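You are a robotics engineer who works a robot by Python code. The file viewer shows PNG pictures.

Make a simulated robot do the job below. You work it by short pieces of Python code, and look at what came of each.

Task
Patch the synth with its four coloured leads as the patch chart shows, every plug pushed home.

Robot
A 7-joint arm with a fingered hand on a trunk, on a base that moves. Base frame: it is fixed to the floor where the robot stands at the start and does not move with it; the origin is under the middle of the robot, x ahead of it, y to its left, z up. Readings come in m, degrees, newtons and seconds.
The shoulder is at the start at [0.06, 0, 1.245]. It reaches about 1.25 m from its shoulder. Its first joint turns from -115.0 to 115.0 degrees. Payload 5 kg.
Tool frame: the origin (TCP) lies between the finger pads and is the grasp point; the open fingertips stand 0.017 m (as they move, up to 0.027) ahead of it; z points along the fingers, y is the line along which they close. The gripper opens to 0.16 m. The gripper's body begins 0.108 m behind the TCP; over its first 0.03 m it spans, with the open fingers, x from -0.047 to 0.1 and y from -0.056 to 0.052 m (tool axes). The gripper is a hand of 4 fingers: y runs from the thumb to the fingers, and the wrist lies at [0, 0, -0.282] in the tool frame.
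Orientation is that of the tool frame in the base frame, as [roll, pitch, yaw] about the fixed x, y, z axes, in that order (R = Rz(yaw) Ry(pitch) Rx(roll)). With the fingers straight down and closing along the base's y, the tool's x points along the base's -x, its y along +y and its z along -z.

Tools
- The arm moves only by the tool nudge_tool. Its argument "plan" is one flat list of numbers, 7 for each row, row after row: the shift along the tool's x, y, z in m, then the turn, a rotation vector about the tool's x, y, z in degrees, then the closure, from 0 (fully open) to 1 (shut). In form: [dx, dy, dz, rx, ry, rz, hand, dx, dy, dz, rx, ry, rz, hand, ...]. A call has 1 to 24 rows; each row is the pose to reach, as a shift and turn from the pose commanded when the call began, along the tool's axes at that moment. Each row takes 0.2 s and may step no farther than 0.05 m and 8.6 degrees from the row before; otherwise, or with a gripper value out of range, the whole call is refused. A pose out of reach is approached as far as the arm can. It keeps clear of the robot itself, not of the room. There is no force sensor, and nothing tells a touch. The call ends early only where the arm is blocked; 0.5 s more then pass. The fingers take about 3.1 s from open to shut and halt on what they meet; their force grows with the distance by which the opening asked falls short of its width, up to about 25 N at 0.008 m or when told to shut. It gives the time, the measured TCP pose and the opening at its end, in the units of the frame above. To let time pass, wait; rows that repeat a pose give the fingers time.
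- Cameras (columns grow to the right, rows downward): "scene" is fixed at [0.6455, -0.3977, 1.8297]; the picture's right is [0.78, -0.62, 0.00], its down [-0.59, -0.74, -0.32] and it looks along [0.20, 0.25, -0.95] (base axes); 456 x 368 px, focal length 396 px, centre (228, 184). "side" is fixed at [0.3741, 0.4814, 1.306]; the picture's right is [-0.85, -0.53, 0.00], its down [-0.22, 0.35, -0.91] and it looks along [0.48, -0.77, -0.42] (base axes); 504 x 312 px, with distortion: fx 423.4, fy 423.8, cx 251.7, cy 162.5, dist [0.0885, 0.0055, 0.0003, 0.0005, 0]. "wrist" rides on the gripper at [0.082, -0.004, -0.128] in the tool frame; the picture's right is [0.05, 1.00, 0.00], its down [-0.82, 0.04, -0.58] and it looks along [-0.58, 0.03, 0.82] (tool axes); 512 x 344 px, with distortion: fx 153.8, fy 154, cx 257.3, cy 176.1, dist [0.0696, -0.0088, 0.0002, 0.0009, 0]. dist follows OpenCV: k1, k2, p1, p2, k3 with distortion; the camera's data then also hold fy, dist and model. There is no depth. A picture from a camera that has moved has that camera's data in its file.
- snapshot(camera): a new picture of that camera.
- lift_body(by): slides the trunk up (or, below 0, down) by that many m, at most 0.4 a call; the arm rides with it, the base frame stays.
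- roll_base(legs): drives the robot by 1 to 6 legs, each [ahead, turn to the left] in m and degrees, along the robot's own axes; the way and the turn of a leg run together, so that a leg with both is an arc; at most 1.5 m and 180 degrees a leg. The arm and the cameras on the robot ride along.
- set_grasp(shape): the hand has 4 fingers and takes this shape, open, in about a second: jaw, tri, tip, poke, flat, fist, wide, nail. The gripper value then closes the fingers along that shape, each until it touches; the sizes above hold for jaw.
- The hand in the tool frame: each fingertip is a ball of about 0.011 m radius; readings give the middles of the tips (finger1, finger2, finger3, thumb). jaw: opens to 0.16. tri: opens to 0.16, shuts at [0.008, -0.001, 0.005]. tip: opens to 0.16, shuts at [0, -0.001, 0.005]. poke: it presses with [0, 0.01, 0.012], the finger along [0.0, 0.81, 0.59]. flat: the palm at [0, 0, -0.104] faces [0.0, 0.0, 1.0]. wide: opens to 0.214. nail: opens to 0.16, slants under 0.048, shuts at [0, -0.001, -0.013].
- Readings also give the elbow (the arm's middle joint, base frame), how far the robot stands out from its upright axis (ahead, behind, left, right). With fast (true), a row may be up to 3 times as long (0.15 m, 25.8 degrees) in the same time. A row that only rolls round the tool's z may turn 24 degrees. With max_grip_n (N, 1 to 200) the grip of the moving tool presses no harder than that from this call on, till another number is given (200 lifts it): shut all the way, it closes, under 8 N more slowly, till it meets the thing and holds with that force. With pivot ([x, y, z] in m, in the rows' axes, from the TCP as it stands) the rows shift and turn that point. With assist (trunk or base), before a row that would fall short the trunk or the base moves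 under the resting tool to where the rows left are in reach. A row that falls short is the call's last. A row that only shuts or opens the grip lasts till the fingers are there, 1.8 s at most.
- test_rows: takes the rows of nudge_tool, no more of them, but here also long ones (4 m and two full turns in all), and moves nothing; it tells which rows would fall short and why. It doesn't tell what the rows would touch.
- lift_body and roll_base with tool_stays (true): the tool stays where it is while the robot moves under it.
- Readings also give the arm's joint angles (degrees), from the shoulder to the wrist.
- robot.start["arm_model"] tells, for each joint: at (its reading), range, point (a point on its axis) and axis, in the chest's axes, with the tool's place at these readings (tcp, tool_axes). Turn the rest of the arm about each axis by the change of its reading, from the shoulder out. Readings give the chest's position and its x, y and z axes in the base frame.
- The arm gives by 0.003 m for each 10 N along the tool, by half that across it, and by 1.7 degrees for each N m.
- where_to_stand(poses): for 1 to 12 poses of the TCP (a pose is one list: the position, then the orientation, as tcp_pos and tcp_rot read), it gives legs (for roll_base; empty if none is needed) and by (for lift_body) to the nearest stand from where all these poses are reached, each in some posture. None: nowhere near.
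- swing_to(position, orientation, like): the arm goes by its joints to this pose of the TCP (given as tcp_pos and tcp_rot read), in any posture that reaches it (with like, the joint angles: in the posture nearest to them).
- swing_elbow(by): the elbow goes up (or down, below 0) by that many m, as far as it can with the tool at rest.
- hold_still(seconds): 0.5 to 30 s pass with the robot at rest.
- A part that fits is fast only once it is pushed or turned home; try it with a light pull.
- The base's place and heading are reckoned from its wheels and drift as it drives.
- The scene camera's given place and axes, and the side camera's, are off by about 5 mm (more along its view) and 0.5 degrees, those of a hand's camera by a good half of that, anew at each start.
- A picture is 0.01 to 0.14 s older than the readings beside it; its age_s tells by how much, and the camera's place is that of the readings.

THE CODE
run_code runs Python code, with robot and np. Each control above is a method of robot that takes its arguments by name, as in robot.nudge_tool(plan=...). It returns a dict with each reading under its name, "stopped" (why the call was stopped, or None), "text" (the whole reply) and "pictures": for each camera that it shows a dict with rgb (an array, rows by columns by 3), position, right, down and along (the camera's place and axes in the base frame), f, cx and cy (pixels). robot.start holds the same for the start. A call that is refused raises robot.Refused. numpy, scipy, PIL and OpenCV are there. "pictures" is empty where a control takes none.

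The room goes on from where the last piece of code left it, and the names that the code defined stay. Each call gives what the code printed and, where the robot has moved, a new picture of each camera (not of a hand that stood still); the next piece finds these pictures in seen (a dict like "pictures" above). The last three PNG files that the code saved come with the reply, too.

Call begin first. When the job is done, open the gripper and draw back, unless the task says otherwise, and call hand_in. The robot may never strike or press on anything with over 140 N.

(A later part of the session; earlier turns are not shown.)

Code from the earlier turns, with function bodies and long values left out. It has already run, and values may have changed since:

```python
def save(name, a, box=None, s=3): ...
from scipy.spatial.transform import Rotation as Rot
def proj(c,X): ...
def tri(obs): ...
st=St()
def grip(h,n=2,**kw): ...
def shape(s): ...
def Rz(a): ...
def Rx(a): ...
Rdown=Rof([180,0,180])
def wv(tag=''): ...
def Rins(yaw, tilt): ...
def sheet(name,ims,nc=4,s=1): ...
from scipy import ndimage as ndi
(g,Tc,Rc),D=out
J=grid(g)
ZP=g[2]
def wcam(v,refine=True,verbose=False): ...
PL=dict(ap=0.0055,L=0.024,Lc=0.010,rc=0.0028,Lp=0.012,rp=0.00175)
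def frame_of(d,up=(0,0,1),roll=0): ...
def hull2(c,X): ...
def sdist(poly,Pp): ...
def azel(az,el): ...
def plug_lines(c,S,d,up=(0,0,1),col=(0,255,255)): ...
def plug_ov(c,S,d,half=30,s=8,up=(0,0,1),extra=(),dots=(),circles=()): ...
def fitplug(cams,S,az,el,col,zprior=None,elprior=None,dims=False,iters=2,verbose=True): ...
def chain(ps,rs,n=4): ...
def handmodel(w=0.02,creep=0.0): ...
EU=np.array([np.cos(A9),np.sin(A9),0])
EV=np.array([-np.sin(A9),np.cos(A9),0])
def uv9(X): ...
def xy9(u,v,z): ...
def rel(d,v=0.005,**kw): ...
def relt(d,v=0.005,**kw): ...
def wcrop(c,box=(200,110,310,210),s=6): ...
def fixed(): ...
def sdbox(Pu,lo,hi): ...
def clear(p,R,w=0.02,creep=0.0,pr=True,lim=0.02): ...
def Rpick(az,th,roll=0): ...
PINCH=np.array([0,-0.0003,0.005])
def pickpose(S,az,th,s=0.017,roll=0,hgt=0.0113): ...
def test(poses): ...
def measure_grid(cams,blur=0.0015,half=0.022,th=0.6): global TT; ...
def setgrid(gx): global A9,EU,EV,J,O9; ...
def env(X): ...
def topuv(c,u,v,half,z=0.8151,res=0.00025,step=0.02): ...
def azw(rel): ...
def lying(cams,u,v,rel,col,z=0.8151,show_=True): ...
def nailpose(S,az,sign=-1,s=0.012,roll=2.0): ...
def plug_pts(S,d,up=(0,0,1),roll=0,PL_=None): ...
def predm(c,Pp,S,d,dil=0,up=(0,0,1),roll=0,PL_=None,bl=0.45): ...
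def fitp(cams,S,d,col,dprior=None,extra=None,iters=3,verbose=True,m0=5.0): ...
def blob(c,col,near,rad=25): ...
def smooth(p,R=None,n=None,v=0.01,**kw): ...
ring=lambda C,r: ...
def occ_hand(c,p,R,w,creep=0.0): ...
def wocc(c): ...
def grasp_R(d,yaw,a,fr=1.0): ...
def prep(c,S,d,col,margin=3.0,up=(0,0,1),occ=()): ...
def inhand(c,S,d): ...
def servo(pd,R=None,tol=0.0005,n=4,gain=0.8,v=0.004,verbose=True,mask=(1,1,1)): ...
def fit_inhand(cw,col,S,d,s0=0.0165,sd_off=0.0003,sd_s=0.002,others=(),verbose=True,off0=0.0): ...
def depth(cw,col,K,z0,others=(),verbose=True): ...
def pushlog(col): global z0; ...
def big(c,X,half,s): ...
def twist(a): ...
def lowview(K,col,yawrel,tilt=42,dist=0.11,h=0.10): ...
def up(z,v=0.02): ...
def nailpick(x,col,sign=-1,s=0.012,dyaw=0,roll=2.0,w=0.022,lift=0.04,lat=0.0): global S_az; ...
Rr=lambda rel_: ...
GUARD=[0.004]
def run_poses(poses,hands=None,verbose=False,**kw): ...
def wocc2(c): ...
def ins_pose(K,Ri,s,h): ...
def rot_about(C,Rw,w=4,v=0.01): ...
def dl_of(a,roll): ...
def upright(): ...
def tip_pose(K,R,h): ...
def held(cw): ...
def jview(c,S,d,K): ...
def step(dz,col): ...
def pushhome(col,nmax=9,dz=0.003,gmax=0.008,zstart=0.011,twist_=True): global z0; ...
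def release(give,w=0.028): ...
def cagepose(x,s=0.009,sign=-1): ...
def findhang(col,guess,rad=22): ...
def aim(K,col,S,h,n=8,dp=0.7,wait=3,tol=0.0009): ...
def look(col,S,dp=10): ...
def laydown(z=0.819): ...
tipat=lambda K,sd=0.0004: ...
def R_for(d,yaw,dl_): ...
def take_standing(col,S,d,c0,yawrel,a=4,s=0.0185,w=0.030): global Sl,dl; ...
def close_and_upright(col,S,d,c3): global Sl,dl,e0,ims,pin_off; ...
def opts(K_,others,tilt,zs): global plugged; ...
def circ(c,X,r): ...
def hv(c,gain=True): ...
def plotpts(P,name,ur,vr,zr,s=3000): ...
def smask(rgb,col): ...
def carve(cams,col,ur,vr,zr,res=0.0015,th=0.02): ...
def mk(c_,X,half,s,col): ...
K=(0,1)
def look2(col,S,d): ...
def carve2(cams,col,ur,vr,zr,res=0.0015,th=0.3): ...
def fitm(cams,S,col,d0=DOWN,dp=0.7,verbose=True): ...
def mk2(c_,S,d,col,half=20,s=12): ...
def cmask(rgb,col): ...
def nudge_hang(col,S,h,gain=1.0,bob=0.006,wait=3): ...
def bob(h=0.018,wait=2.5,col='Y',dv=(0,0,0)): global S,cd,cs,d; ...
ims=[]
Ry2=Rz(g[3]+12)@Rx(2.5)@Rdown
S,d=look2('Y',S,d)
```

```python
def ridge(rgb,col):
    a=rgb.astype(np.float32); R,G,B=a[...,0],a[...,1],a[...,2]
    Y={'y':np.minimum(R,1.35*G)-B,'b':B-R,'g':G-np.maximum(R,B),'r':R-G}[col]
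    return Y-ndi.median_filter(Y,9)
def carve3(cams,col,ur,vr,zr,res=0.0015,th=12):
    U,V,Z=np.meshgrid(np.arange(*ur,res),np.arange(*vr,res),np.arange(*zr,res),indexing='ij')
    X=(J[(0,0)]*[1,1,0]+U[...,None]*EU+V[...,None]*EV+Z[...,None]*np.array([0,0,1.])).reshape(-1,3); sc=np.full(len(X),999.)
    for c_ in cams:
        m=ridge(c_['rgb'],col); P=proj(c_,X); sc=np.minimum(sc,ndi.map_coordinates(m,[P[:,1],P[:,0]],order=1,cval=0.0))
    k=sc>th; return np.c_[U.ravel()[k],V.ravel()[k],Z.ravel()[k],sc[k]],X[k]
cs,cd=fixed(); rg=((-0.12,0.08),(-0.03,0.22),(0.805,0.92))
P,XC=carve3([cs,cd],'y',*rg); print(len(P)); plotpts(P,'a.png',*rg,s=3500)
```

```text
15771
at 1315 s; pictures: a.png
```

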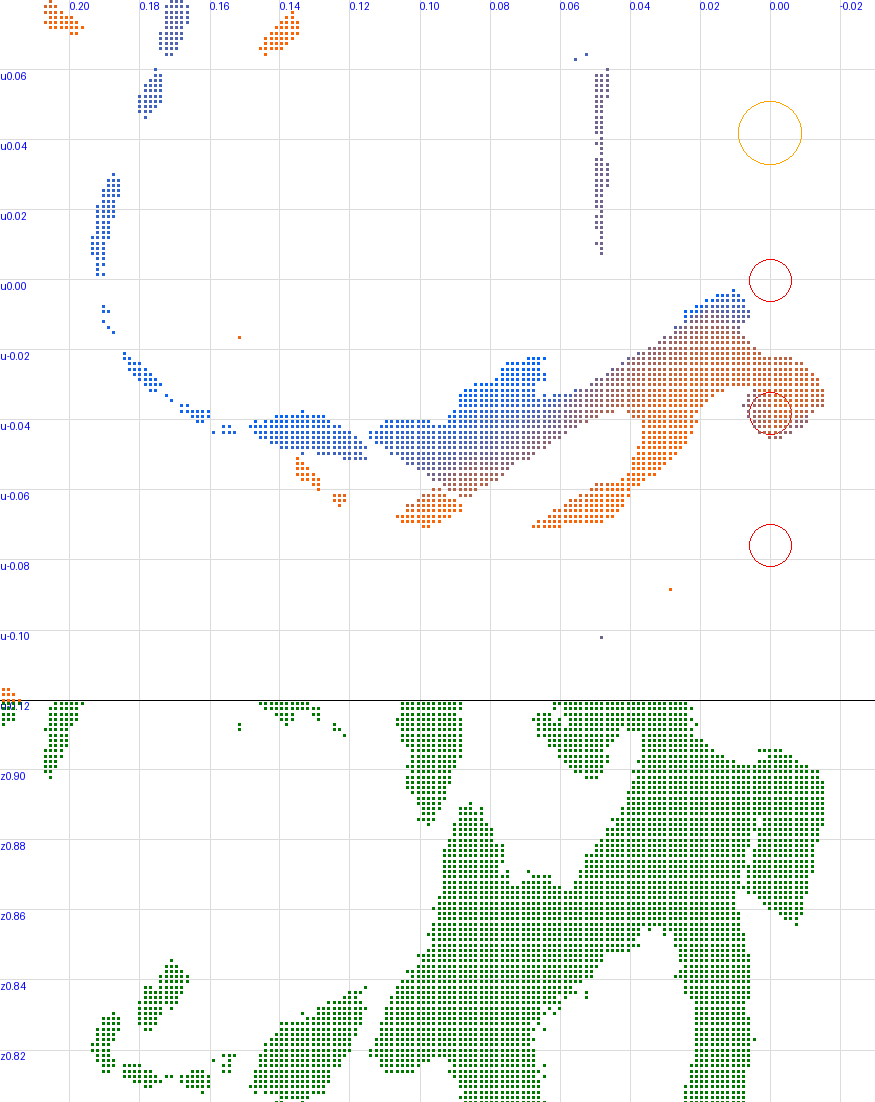

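```python
smooth(xy9(0.107,0.177,0.835),v=0.003)
laydown(); GUARD[0]=0.004
ims=[]; S,d=look2('Y',S,d)
up(1.0); smooth(J[K]+[-0.012,0.005,0.13],Rins(g[3]+45,6),v=0.012); st.r=robot.hold_still(seconds=0.7)
print(st.r['joint angles'])
c=wocc(wcam(wv())); cs,cd=fixed(); S,d=fitp([c,cd],S,d,'y',extra=tipat(K)); print(np.degrees([-d@EU,-d@EV]),c['n'])
sheet('a.png',[plug_ov(c,S,d,30,8,extra=[ring(J[K],0.006)]),plug_ov(cd,S,d,30,8,extra=[ring(J[K],0.006)])],2)
save('b.png',topuv(c,-0.03,0.03,0.09,z=0.89,res=0.00025),None,1)
```

```text
free tip [-0.5 -0.8 -1.1] lean 12.4 | tied lean (top toward u,v) [10.7 -6. ]
[39.9, 61.9, 53.2, 83.1, -49.5, 57.1, -120.9]
y S [ 0.8582 -0.1051  0.8673] uv [-0.0346 -0.0017  0.8673] d [-0.1765  0.0936 -0.9799] dil [-0.16 -0.76] rms 0.147
[ 9.2092 -6.7935] 2
at 1333 s; pictures: scene, wrist, side, a.png, b.png
```

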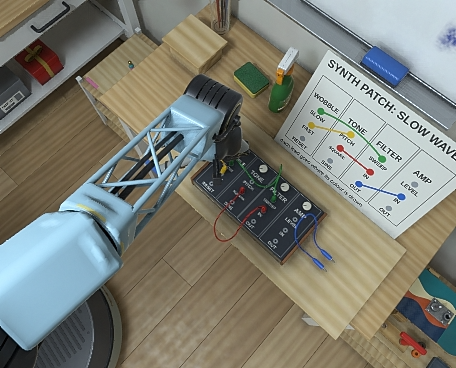

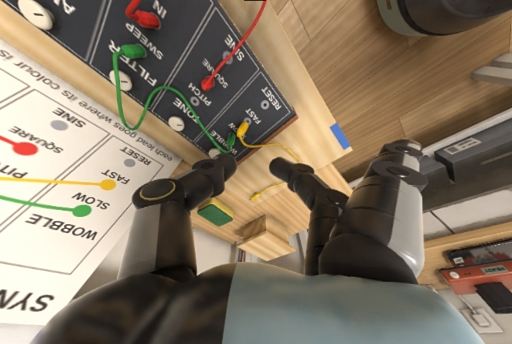

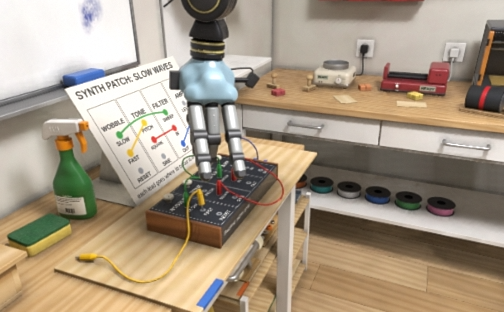

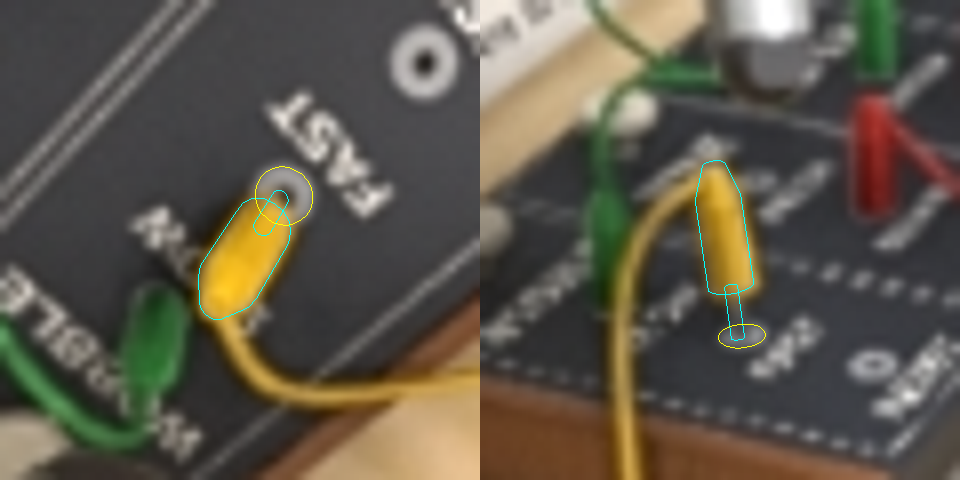

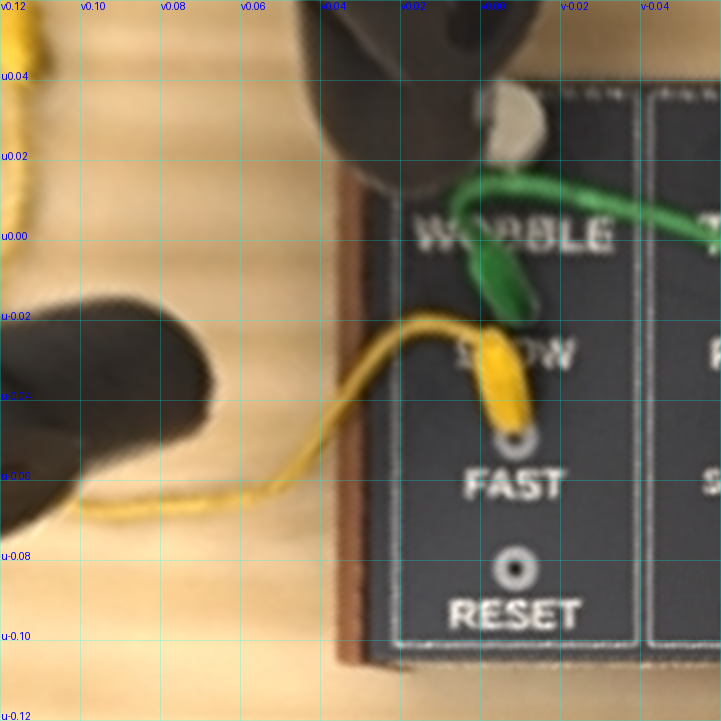

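```python
rg=((-0.11,0.02),(0.0,0.14),(0.805,0.92))
P,XC=carve3([c,cd],'y',*rg,th=22); print(len(P)); plotpts(P,'a.png',*rg,s=4000)
def cable_clear(p,R,XC,w):
    return {k:round(float((np.linalg.norm((p+C@R.T)[:,None]-XC[None],axis=2)-r[:,None]).min())*1000,1) for k,(C,r) in handmodel(w,0).items() if k not in('body','cam','wrist')}
XC=XC[P[:,1]>0.008]
for yw in (35,45,55):
  for a in (4,15,25):
    dl_=dl_of(a,-4.0); R=R_for(d,g[3]+yw,dl_); p=S-0.0185*d-R@PINCH
    print(yw,a,cable_clear(p,R,XC,0.027)); clear(p,R,0.027,lim=0.012)
```

```text
6536
35 4 {'thumbtip': 21.1, 'fingtip': 6.3, 'thumb': 35.8, 'fing': -10.5, 'idle1': 34.6, 'idle3': 23.1}
{'thumbtip': (9.4, 'plugs')}
35 15 {'thumbtip': 21.1, 'fingtip': 6.3, 'thumb': 37.0, 'fing': -9.6, 'idle1': 37.1, 'idle3': 23.1}
{'thumbtip': (9.4, 'plugs')}
35 25 {'thumbtip': 21.1, 'fingtip': 6.2, 'thumb': 38.0, 'fing': -5.7, 'idle1': 39.4, 'idle3': 23.8}
{'thumbtip': (9.4, 'plugs')}
45 4 {'thumbtip': 18.3, 'fingtip': 8.6, 'thumb': 33.0, 'fing': -6.5, 'idle1': 45.5, 'idle3': 19.1}
{'thumbtip': (5.2, 'plugs')}
45 15 {'thumbtip': 18.3, 'fingtip': 8.5, 'thumb': 34.2, 'fing': -2.2, 'idle1': 49.0, 'idle3': 22.8}
{'thumbtip': (5.2, 'plugs')}
45 25 {'thumbtip': 18.3, 'fingtip': 8.5, 'thumb': 35.3, 'fing': 1.0, 'idle1': 51.9, 'idle3': 26.6}
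{'thumbtip': (5.2, 'plugs')}
55 4 {'thumbtip': 15.1, 'fingtip': 11.4, 'thumb': 29.9, 'fing': 0.9, 'idle1': 57.7, 'idle3': 25.2}
{'thumbtip': (0.9, 'plugs'), 'thumb': (10.1, 'plugs')}
55 15 {'thumbtip': 15.1, 'fingtip': 11.4, 'thumb': 31.2, 'fing': 4.9, 'idle1': 62.0, 'idle3': 30.9}
{'thumbtip': (0.9, 'plugs')}
55 25 {'thumbtip': 15.1, 'fingtip': 11.3, 'thumb': 32.3, 'fing': 7.4, 'idle1': 65.3, 'idle3': 35.6}
{'thumbtip': (0.9, 'plugs')}
at 1333 s; pictures: a.png
```

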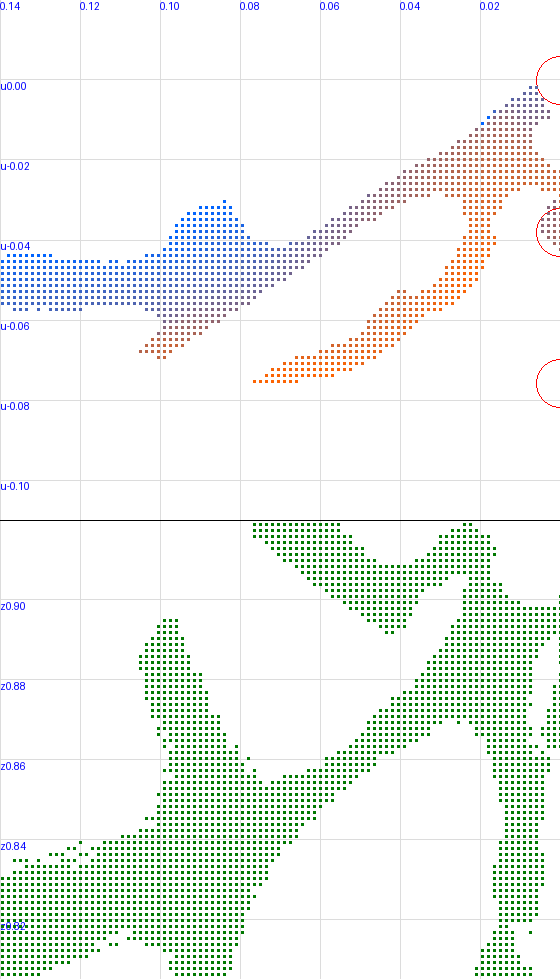

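```python
S,d,c3=take_standing('y',S,d,[c,cd],45,a=12,w=0.027)
print(st.r['joint angles'])
```

```text
{'thumbtip': (5.4, 'plugs'), 'thumb': (17.2, 'plugs')}
{'thumbtip': (4.8, 'plugs'), 'thumb': (11.3, 'plugs')}
y S [ 0.858  -0.1047  0.8668] uv [-0.0347 -0.0013  0.8668] d [-0.1757  0.1223 -0.9768] dil [-0.59 -0.17 -0.83] rms 0.137
servo 1 left [-0.28  0.01  0.17] n 1
y S [ 0.8575 -0.1049  0.8661] uv [-0.0353 -0.0014  0.8661] d [-0.2308  0.0827 -0.9695] dil [-1.04] rms 0.175
pinch 19.2 mm from shoulder, axis offset [-0.6  0.5  0.2] a 14.2 roll -2.0
pinch 18.4 mm from shoulder, axis offset [0.1 0.7 0. ] a 10.5 roll -3.3
[38.2, 78.0, 55.6, 64.3, -42.2, 68.3, -133.9]
at 1341 s; pictures: scene, wrist, side, a.png
```

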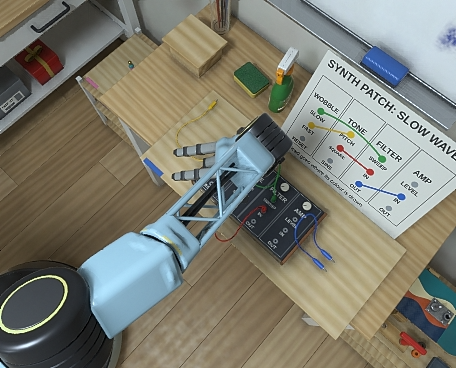

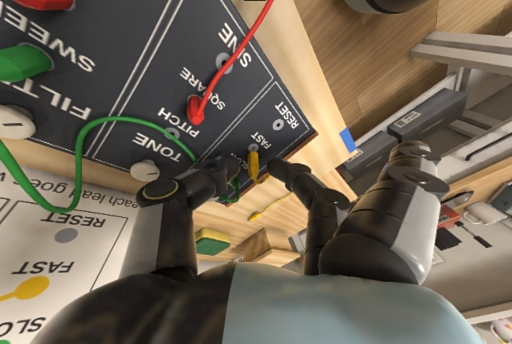

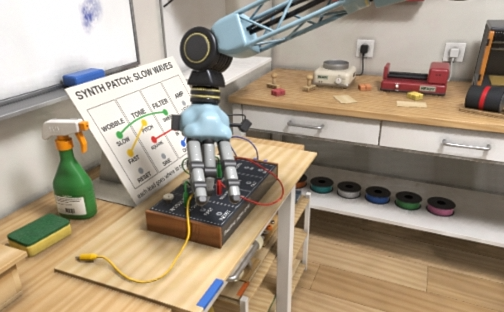

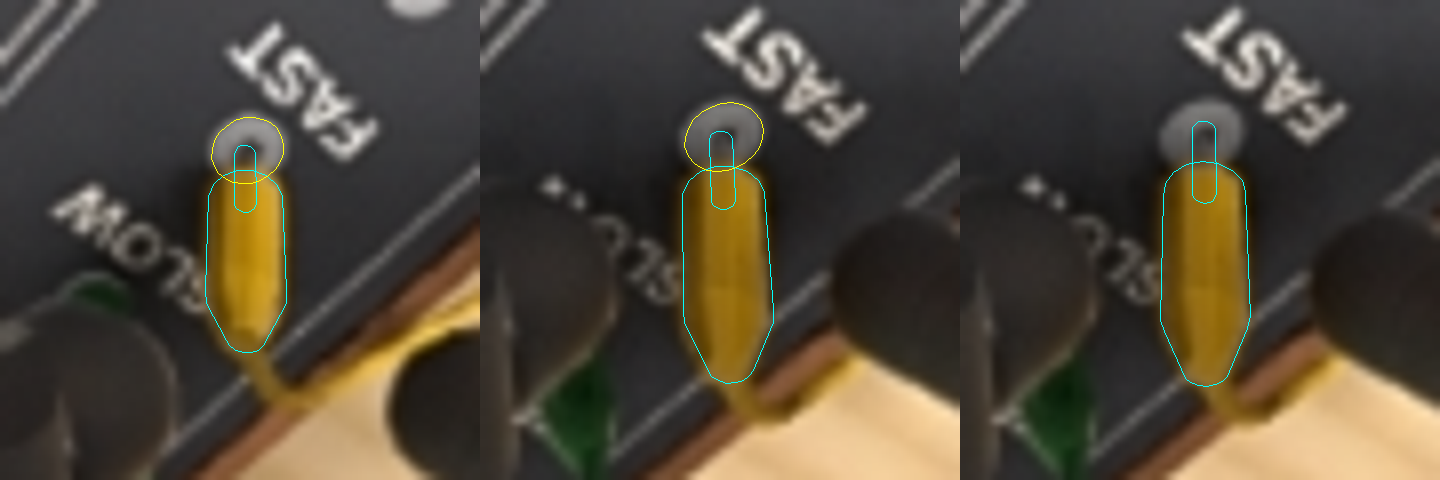

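```python
S3,d3=fitp([c3],S,d,'y',extra=tipat(K),verbose=False); S=(S+S3)/2; d=(d+d3)/np.linalg.norm(d+d3)
c5=close_and_upright('y',S,d,c3); clear(*c5['tool'],0.009,1); clear(c5['tool'][0]-[0,0,0.012],c5['tool'][1],0.009,1)
```

```text
0.0 [[0.0294, 0.1248, -0.0149], [0.0002, 0.0096, 0.0083], [-0.0302, 0.1224, -0.0115], [0.001, -0.0102, 0.0064]]
pinch 18.8 mm from shoulder, axis offset [ 0.2 -7.8 -0.4] a -26.7 roll -3.2
   tip-jack (u,v,z) mm [21.96  7.94  2.53] lean u,v deg [17.6 30.9]
servo 1 left [ 0.17  0.21 -0.82] n 2
pinch 18.8 mm from shoulder, axis offset [ 0.7 -6.7 -1.8] a -22.3 roll -15.8
   tip-jack (u,v,z) mm [22.1   1.61  6.15] lean u,v deg [31.3 13.4]
give [0.1412 0.5636 0.8241]
{'thumbtip': (8.8, 'plugs'), 'thumb': (11.7, 'plugs')}
{'thumbtip': (7.1, 'synth'), 'fingtip': (9.0, 'synth'), 'thumb': (9.5, 'plugs'), 'idle1': (16.7, 'synth')}
at 1350 s; pictures: scene, wrist, side, a.png
```

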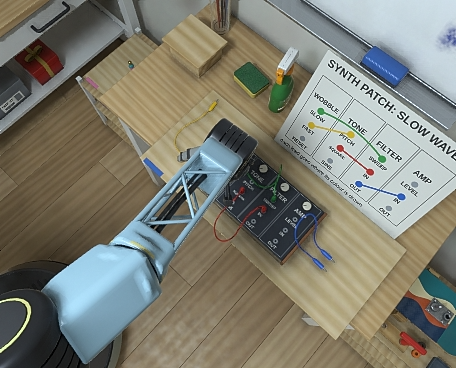

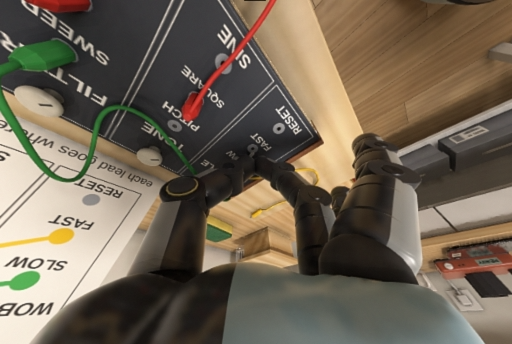

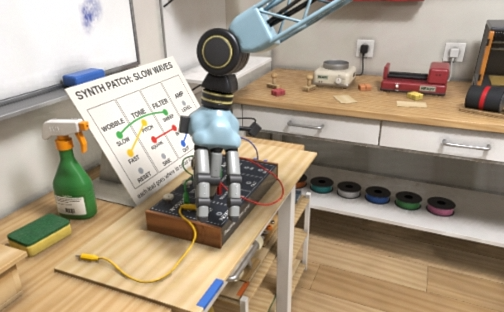

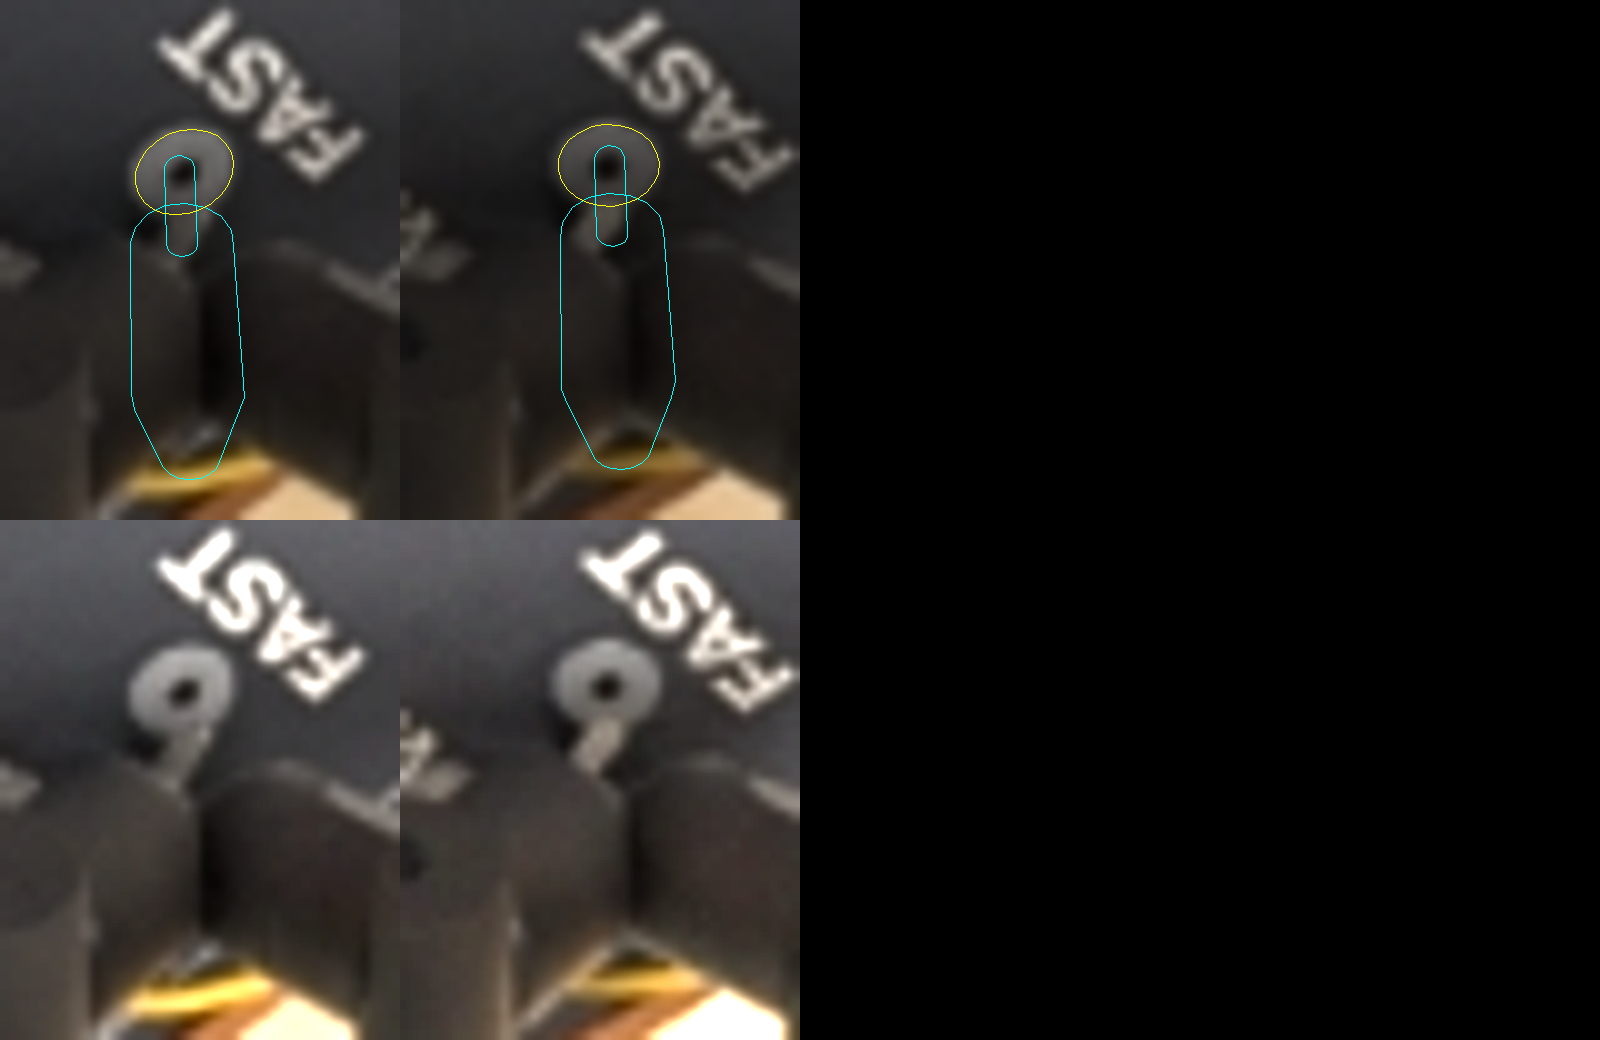

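```python
grip(1-0.006/0.16,1,max_grip_n=200); relt([0,0,-0.04],0.005); rel([0,0,0.09],0.012); GUARD[0]=0.004
smooth(xy9(0.0,0.06,1.02),Rr(0),v=0.012)
shape('tri'); print('open',st.r['fingertips']); vs=[]
for w in (0.04,0.02,0.01,0.0):
    grip(1-w/0.16,2,max_grip_n=8); st.r=robot.hold_still(seconds=0.7); print(w,st.r['gripper_width'],st.r['fingertips']); vs.append(wv()['rgb'][100:260,170:400])
sheet('a.png',vs,2,3)
cs,cd=fixed(); sheet('b.png',[big(cs,J[K]+[0,0,0.02],40,8),big(cd,J[K]+[0,0,0.02],40,8)],2)
```

```text
open [[0.0302, 0.0909, 0.0062], [-0.0001, 0.0882, 0.0074], [-0.0304, 0.125, -0.0153], [0.0003, -0.086, 0.0063]]
0.04 0.0404 [[0.0306, 0.0299, 0.0057], [0.0002, 0.0301, 0.0059], [-0.0299, 0.1248, -0.0151], [0.0005, -0.0326, 0.0036]]
0.02 0.0207 [[0.03, 0.0201, 0.0058], [-0.0005, 0.0211, 0.0057], [-0.03, 0.1228, -0.013], [0.0002, -0.0223, 0.0038]]
0.01 0.0091 [[0.0298, 0.0154, 0.0061], [0.0006, 0.015, 0.0081], [-0.0304, 0.1242, -0.0155], [0.0002, -0.0179, 0.0045]]
0.0 0.0001 [[0.0303, 0.0019, 0.0043], [0.0007, 0.0086, 0.0077], [-0.03, 0.1003, 0.0033], [0.0005, -0.0099, 0.0045]]
at 1371 s; pictures: scene, wrist, side, a.png, b.png
```

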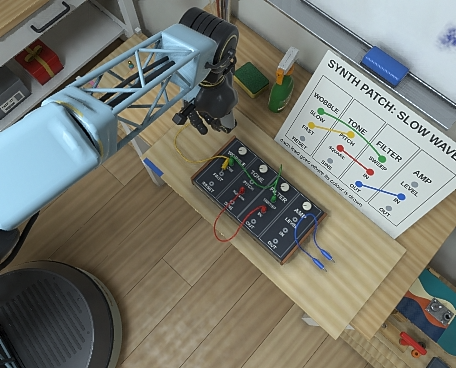

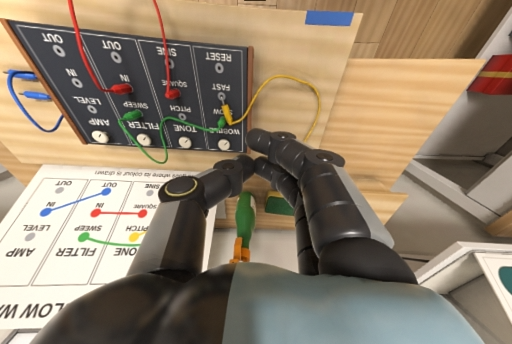

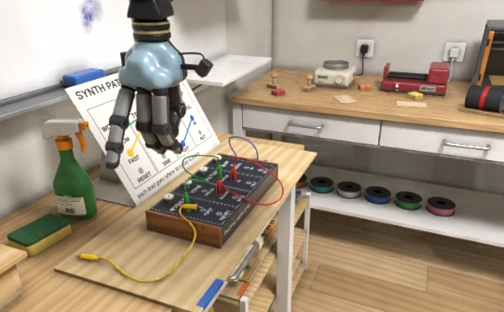

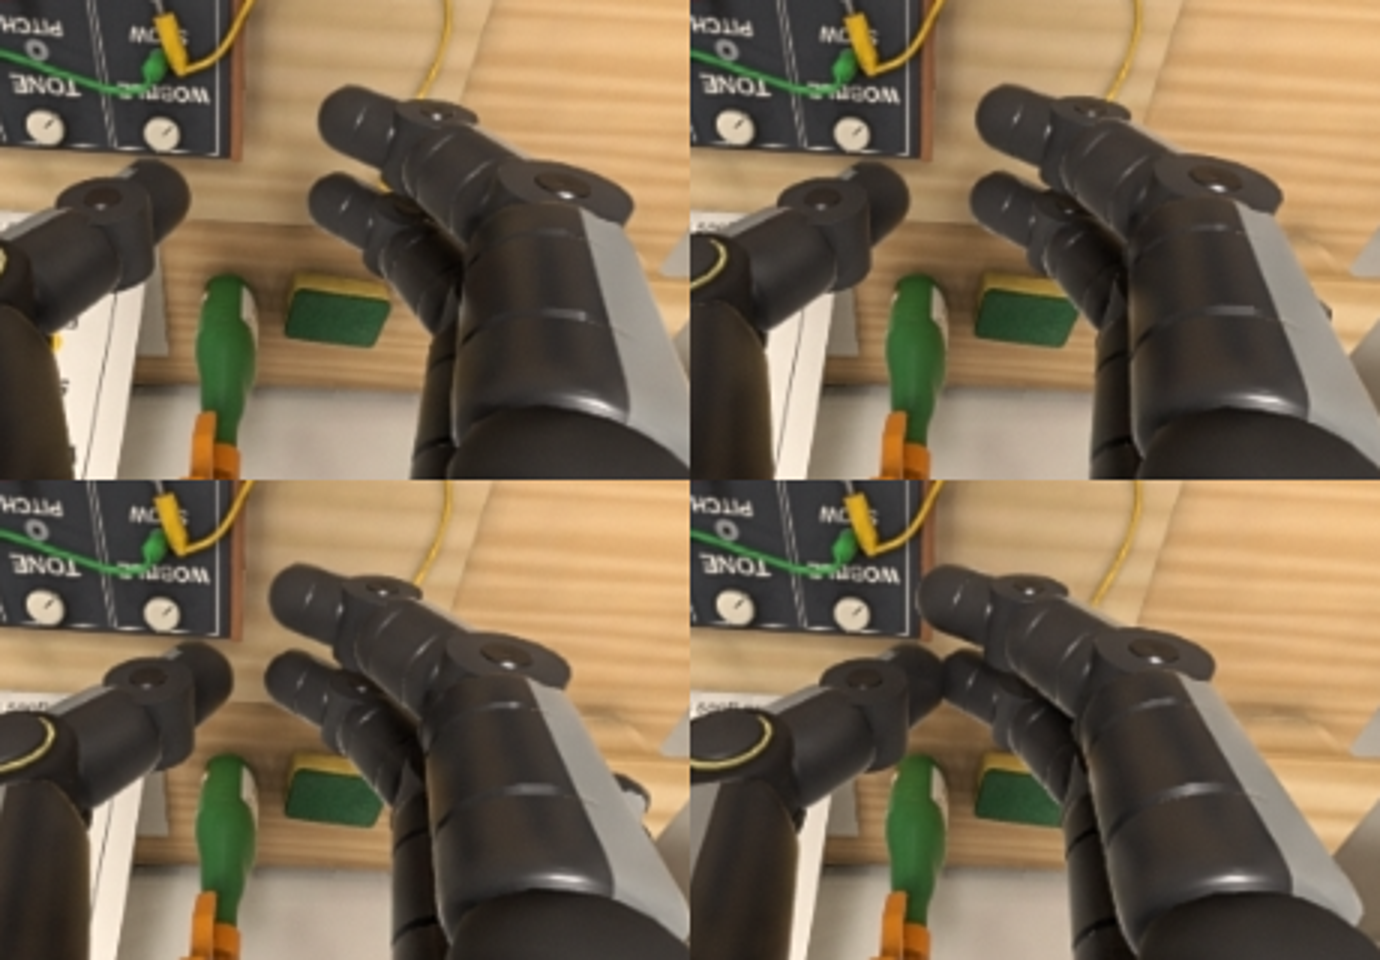

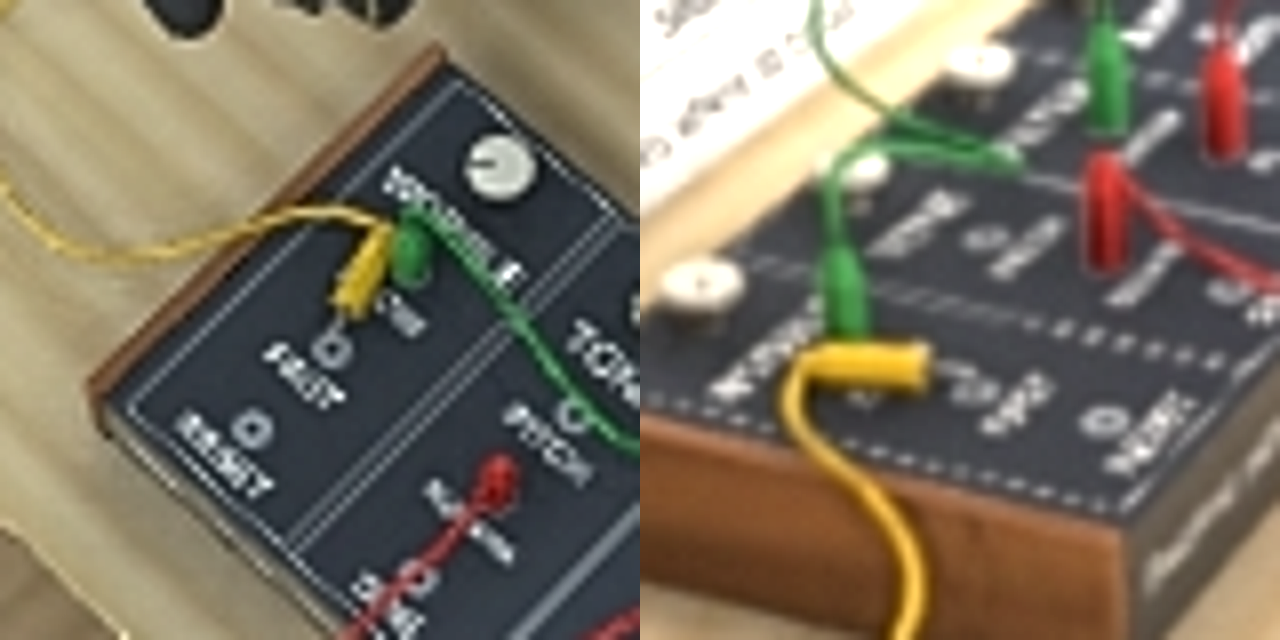

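```python
shape('nail'); grip(1-0.05/0.16,2,max_grip_n=200)
smooth(xy9(-0.04,0.05,0.98),Rr(0),v=0.012); st.r=robot.hold_still(seconds=0.5); c=wcam(wv()); print(c['n'],uv9(c['position']))
save('a.png',topuv(c,-0.08,0.0,0.07,z=ZP,res=0.00018,step=0.01),None,1)
K=(0,1)
def hpose(K,az,sh,s=0.019,zt=-0.0056):
    R=Rins(g[3]+az+180,-90); return J[K]+[0,0,sh+s]-R[:,2]*zt,R
p,R=hpose(K,-60,0.008); print(uv9(p),R.round(2)); clear(p,R,0.004,0.8,lim=0.03)
for az in (-50,-55,-60,-65,-70):
    print(az,{k:v for k,v in clear(*hpose(K,az,0.008),0.004,0.8,pr=False).items() if v[0]<25})
print(robot.where_to_stand(poses=[[float(x) for x in np.r_[p,Rot.from_matrix(R).as_euler('xyz',degrees=True)]]])['text'])
print(st.r['joint angles'])
W=[(xy9(0.05,0.14,1.28),Rr(0)),(xy9(0.05,0.14,1.28),Rr(-120)),(xy9(0.05,0.14,1.28),Rr(-240)),(xy9(0.0,0.10,1.05),Rr(-240)),(xy9(-0.03,0.05,1.0),Rins(g[3]+120,-45)),(p+[0,0,0.08],R)]
print(test(W)[:700])
W=[(xy9(0.05,0.14,1.28),Rr(0)),(xy9(0.05,0.14,1.28),Rr(60)),(xy9(0.0,0.10,1.05),Rr(60)),(xy9(-0.03,0.05,1.0),Rins(g[3]+80,-45)),(p+[0,0,0.08],R)]
print(test(W)[:700])
```

```text
7 [-0.1252  0.05    1.1125]
[-0.0352 -0.0048  0.8813] [[ 0.   -0.78  0.62]
 [-0.   -0.62 -0.78]
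 [ 1.   -0.   -0.  ]]
{'thumbtip': (2.5, 'plugs'), 'fingtip': (16.7, 'synth'), 'thumb': (4.4, 'plugs'), 'fing': (12.3, 'synth'), 'idle3': (2.2, 'synth'), 'body': (4.8, 'board'), 'wrist': (21.5, 'board')}
-50 {'thumbtip': (2.6, 'plugs'), 'fingtip': (16.7, 'synth'), 'thumb': (9.4, 'plugs'), 'fing': (14.0, 'synth'), 'idle3': (-4.9, 'synth'), 'body': (4.8, 'board')}
-55 {'thumbtip': (2.5, 'plugs'), 'fingtip': (16.7, 'synth'), 'thumb': (6.9, 'plugs'), 'fing': (14.0, 'synth'), 'idle3': (0.8, 'synth'), 'body': (4.8, 'board')}
-60 {'thumbtip': (2.5, 'plugs'), 'fingtip': (16.7, 'synth'), 'thumb': (4.4, 'plugs'), 'fing': (12.3, 'synth'), 'idle3': (2.2, 'synth'), 'body': (4.8, 'board'), 'wrist': (21.5, 'board')}
-65 {'thumbtip': (2.7, 'plugs'), 'fingtip': (16.7, 'synth'), 'thumb': (1.9, 'plugs'), 'fing': (12.0, 'synth'), 'idle3': (-1.1, 'synth'), 'body': (4.8, 'board'), 'wrist': (21.7, 'board')}
-70 {'thumbtip': (3.0, 'plugs'), 'fingtip': (16.7, 'synth'), 'thumb': (-0.6, 'plugs'), 'fing': (12.0, 'synth'), 'idle3': (-3.4, 'synth'), 'body': (4.8, 'board'), 'wrist': (23.5, 'bench')}
legs: []
by: 0.0
[28.9, 58.1, 42.4, 81.0, -42.9, 57.5, -75.4]
would fall short: row 3, 4, 5 (row 3: joint 6, 7 at its end (1 is at the shoulder); short by 0.001 m and 18.0 degrees; another posture of the arm reaches the last pose; with assist the robot looks for a place from which the rows are in reach)
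fingertips at the last pose, as now bent (base frame): [[0.754, -0.175, 0.991], [0.825, -0.122, 0.961], [0.751, -0.175, 0.931], [0.879, -0.075, 0.961]]
every row is in reach
fingertips at the last pose, as now bent (base frame): [[0.754, -0.175, 0.991], [0.825, -0.122, 0.961], [0.751, -0.175, 0.931], [0.879, -0.075, 0.961]]
at 1377 s; pictures: scene, wrist, side, a.png
```

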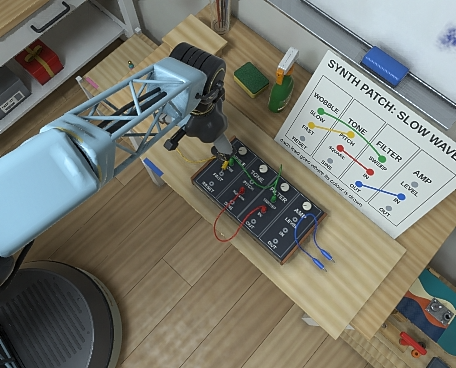

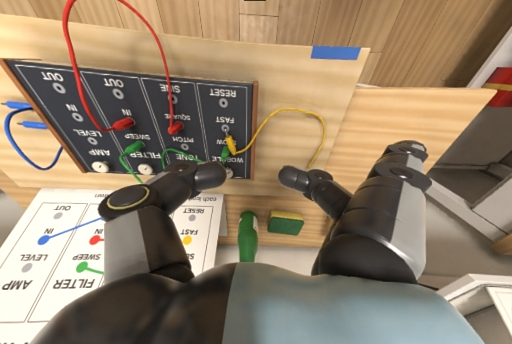

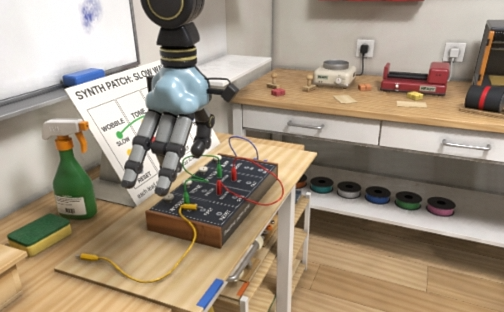

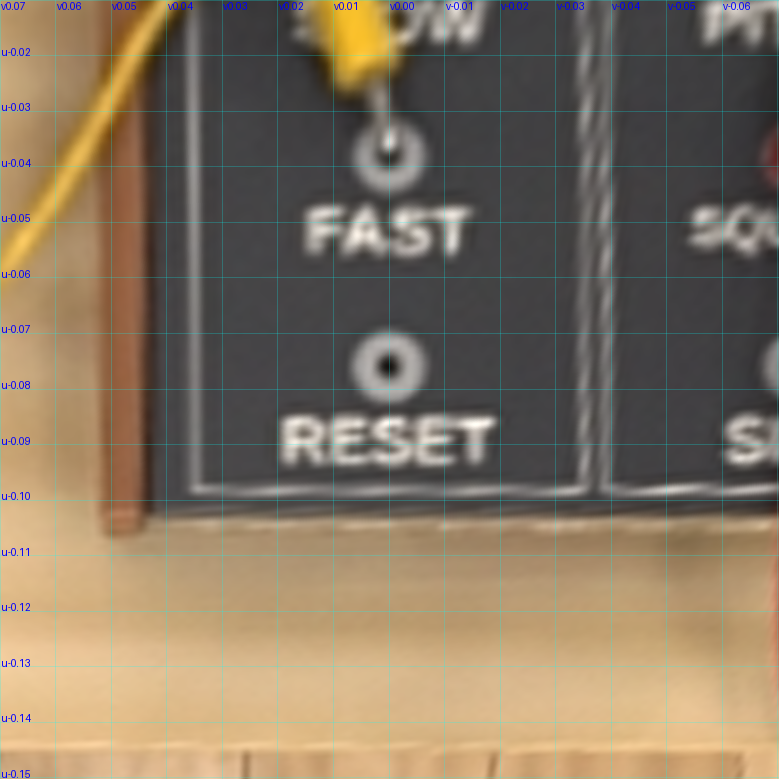

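```python
smooth(xy9(0.10,0.17,0.92),Rr(10),v=0.012); st.r=robot.hold_still(seconds=0.5); c=wcam(wv()); cs,cd=fixed()
X,e=tri([(c,blob(c,'y',proj(c,xy9(0.11,0.17,0.815)),25)),(cd,blob(cd,'y',proj(cd,xy9(0.11,0.17,0.815)),18))]); print(uv9(X),e)
save('b.png',topuv(c,0.10,0.17,0.06,res=0.0002,step=0.01),None,1)
```

```text
[0.1132 0.1724 0.8139] [array([-0.5, -1.4]), array([-1.3, -0.2])]
at 1381 s; pictures: scene, wrist, side, b.png
```

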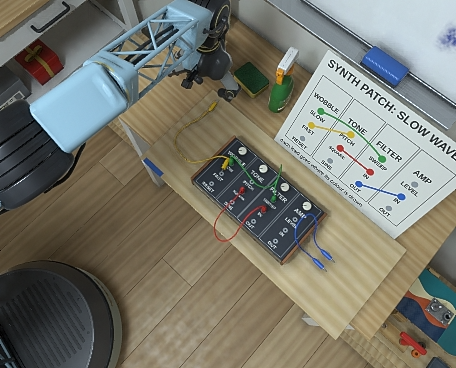

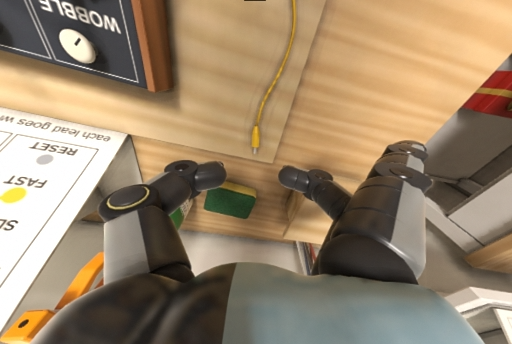

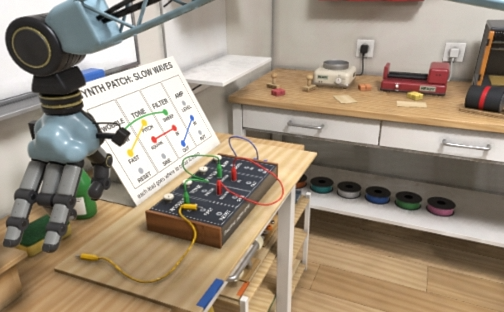

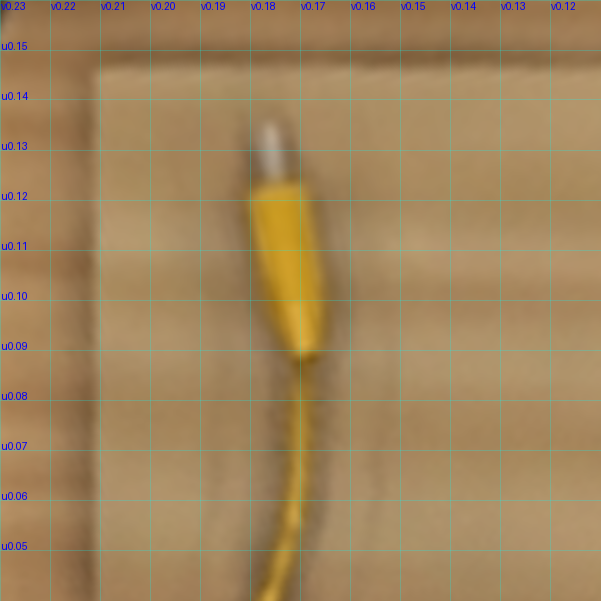

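```python
xb=lying([c,cd],0.121,0.175,9,'y')
S_az=xb[3]; p,R=nailpose(xb[:3],xb[3],-1,0.017); clear(p+[0,0,0.010],R,0.022,0,lim=0.03)
GUARD[0]=0
nailpick(xb,'y',sign=-1,s=0.017,roll=2.5,lift=0.04); GUARD[0]=0.004
smooth(xy9(0.04,0.13,0.93),v=0.01); st.r=robot.hold_still(seconds=0.7)
def nailfit(cams,col,s0=0.017,verbose=True):
    cw=cams[0]; p_,R_=cw['tool']
    def ex(S,d):
        Sl_=R_.T@(S-p_); dl_=R_.T@d; return np.array([(Sl_[2]+Sl_[0]/dl_[0]*(-dl_[2])+0.0056)/0.0006, dl_[2]/np.radians(3)])
    S,d=fitp(cams,p_+R_@np.array([-s0,-0.001,-0.0056]),R_@np.array([-1.,0,0]),col,extra=ex,verbose=False)
    Sl_=R_.T@(S-p_); dl_=R_.T@d
    if verbose: print('in hand: shoulder',(Sl_*1000).round(1),'dir y,z deg',np.degrees(dl_[1:]).round(1),'tip',((Sl_+PL['Lp']*dl_)*1000).round(1))
    return S,d,Sl_,dl_
def woccn(c):
    p,R=c['tool']; ft=np.array(st.r['fingertips']); c=dict(c); c['occ']=[(p+R@ft[1],0.0105),(p+R@ft[3],0.0122)]; return c
cw=woccn(wcam(wv())); S,d,Sl,dl=nailfit([cw],'y')
sheet('b.png',[plug_ov(cw,S,d,30,10)],1)
```

```text
y S [0.9859 0.092  0.815 ] az,el,dil [18.2895  0.0302 -0.7615] [] rms 0.13
   uv [0.1208 0.1745 0.815 ] rel 9.807865312294352
{'thumbtip': (-7.5, 'board'), 'fingtip': (-5.9, 'board'), 'thumb': (7.3, 'board'), 'fing': (7.5, 'board'), 'idle1': (22.7, 'bench'), 'idle3': (10.4, 'box')}
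err [ 1.7531 -1.0251  0.5261] n 0
down [ 0.0107  0.6442 -0.8868]
0.0053 [[0.0296, 0.1126, -0.0054], [-0.0004, 0.012, -0.0116], [-0.0297, 0.1134, -0.0051], [0.0007, -0.0171, -0.014]]
0.0035 [[0.0298, 0.1, 0.0023], [-0.0004, 0.012, -0.0116], [-0.0292, 0.1001, 0.0026], [0.0007, -0.0171, -0.014]]
in hand: shoulder [-16.4  -3.3  -4.4] dir y,z deg [-1.6  2.9] tip [-30.4  -3.7  -3.7]
at 1395 s; pictures: scene, wrist, side, a.png, b.png
```

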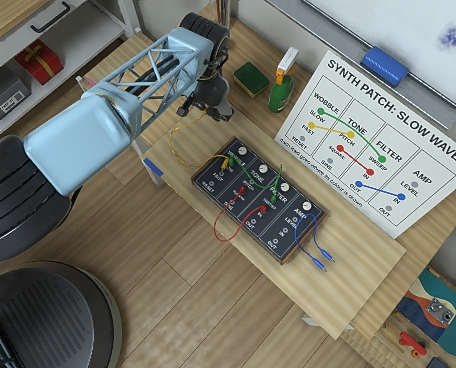

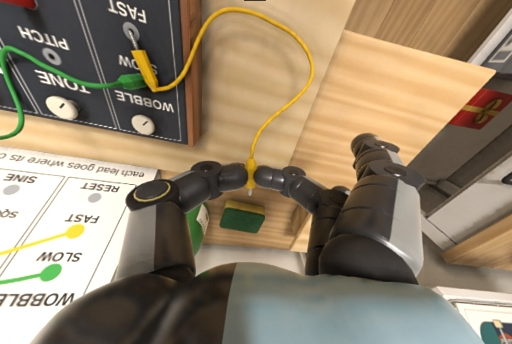

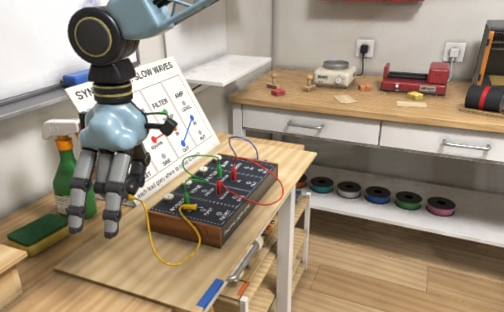

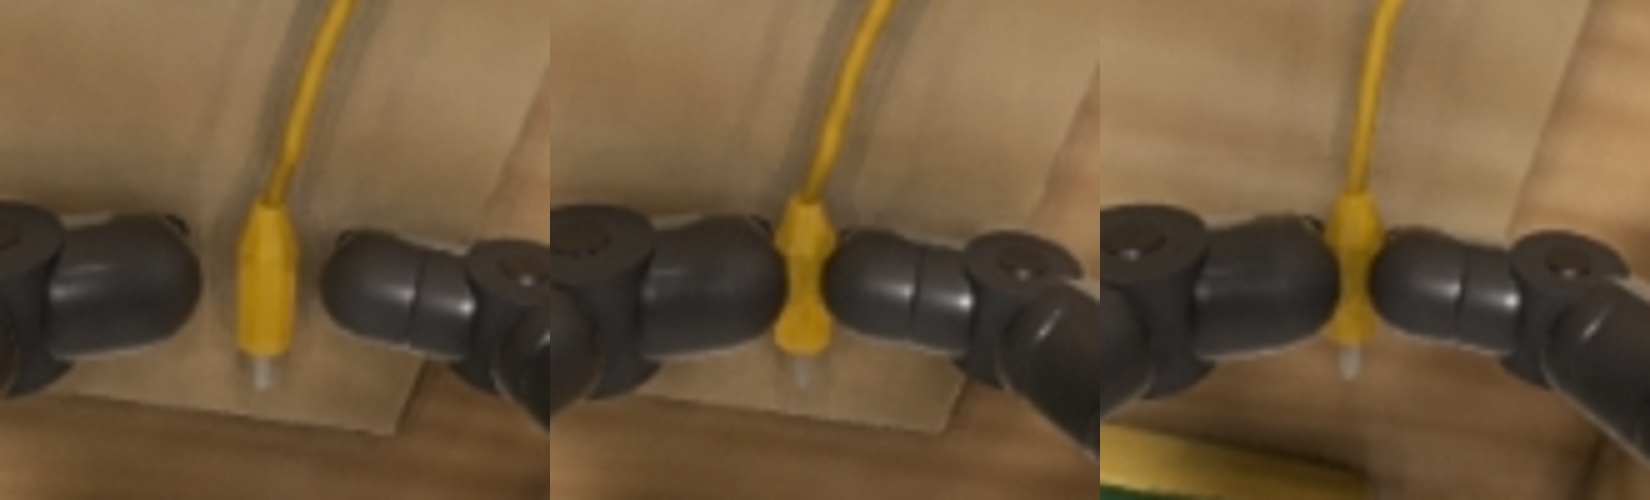

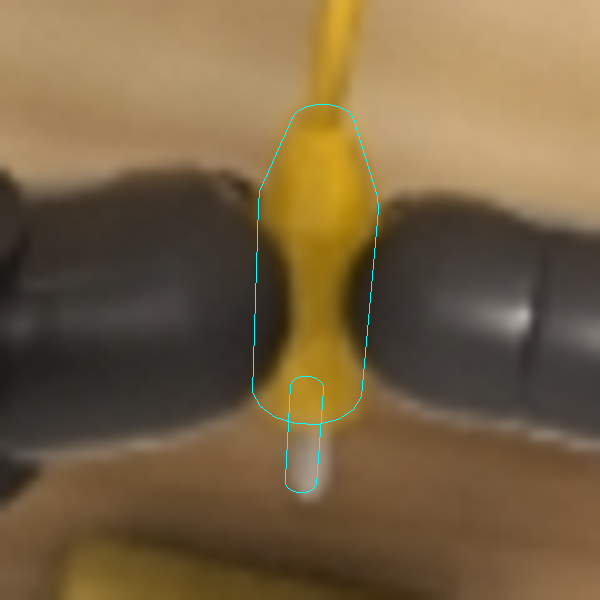

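```python
Rp=Rr(62)
smooth(xy9(0.04,0.06,1.13),Rr(25),v=0.01); smooth(xy9(0.04,0.06,1.27),Rr(30),v=0.006); st.r=robot.hold_still(seconds=1)
smooth(xy9(0.02,0.17,1.26),Rp,v=0.006); smooth(xy9(0.02,0.18,1.195),Rp,v=0.006); st.r=robot.hold_still(seconds=1)
print(st.r['joint angles'],st.r['gripper_width'])
cw=woccn(wcam(wv())); cs,cd=fixed(); S,d,Sl,dl=nailfit([cw],'y')
p_,R_=cw['tool']; ft=np.array(st.r['fingertips']); cir=[(p_+R_@ft[i],0.0122 if i==3 else 0.0105,'magenta') for i in range(4)]
sheet('a.png',[plug_ov(cw,S,d,30,10),plug_ov(cd,S,d,30,10,circles=cir),plug_ov(cs,S,d,30,10,circles=cir)],3)
```

```text
[20.6, 55.2, 57.2, 63.4, -43.9, 81.8, -131.6] 0.0035
in hand: shoulder [-6.3 -4.4  2.3] dir y,z deg [-5.3 35.1] tip [-17.3  -5.7  10.9]
at 1414 s; pictures: scene, wrist, side, a.png
```

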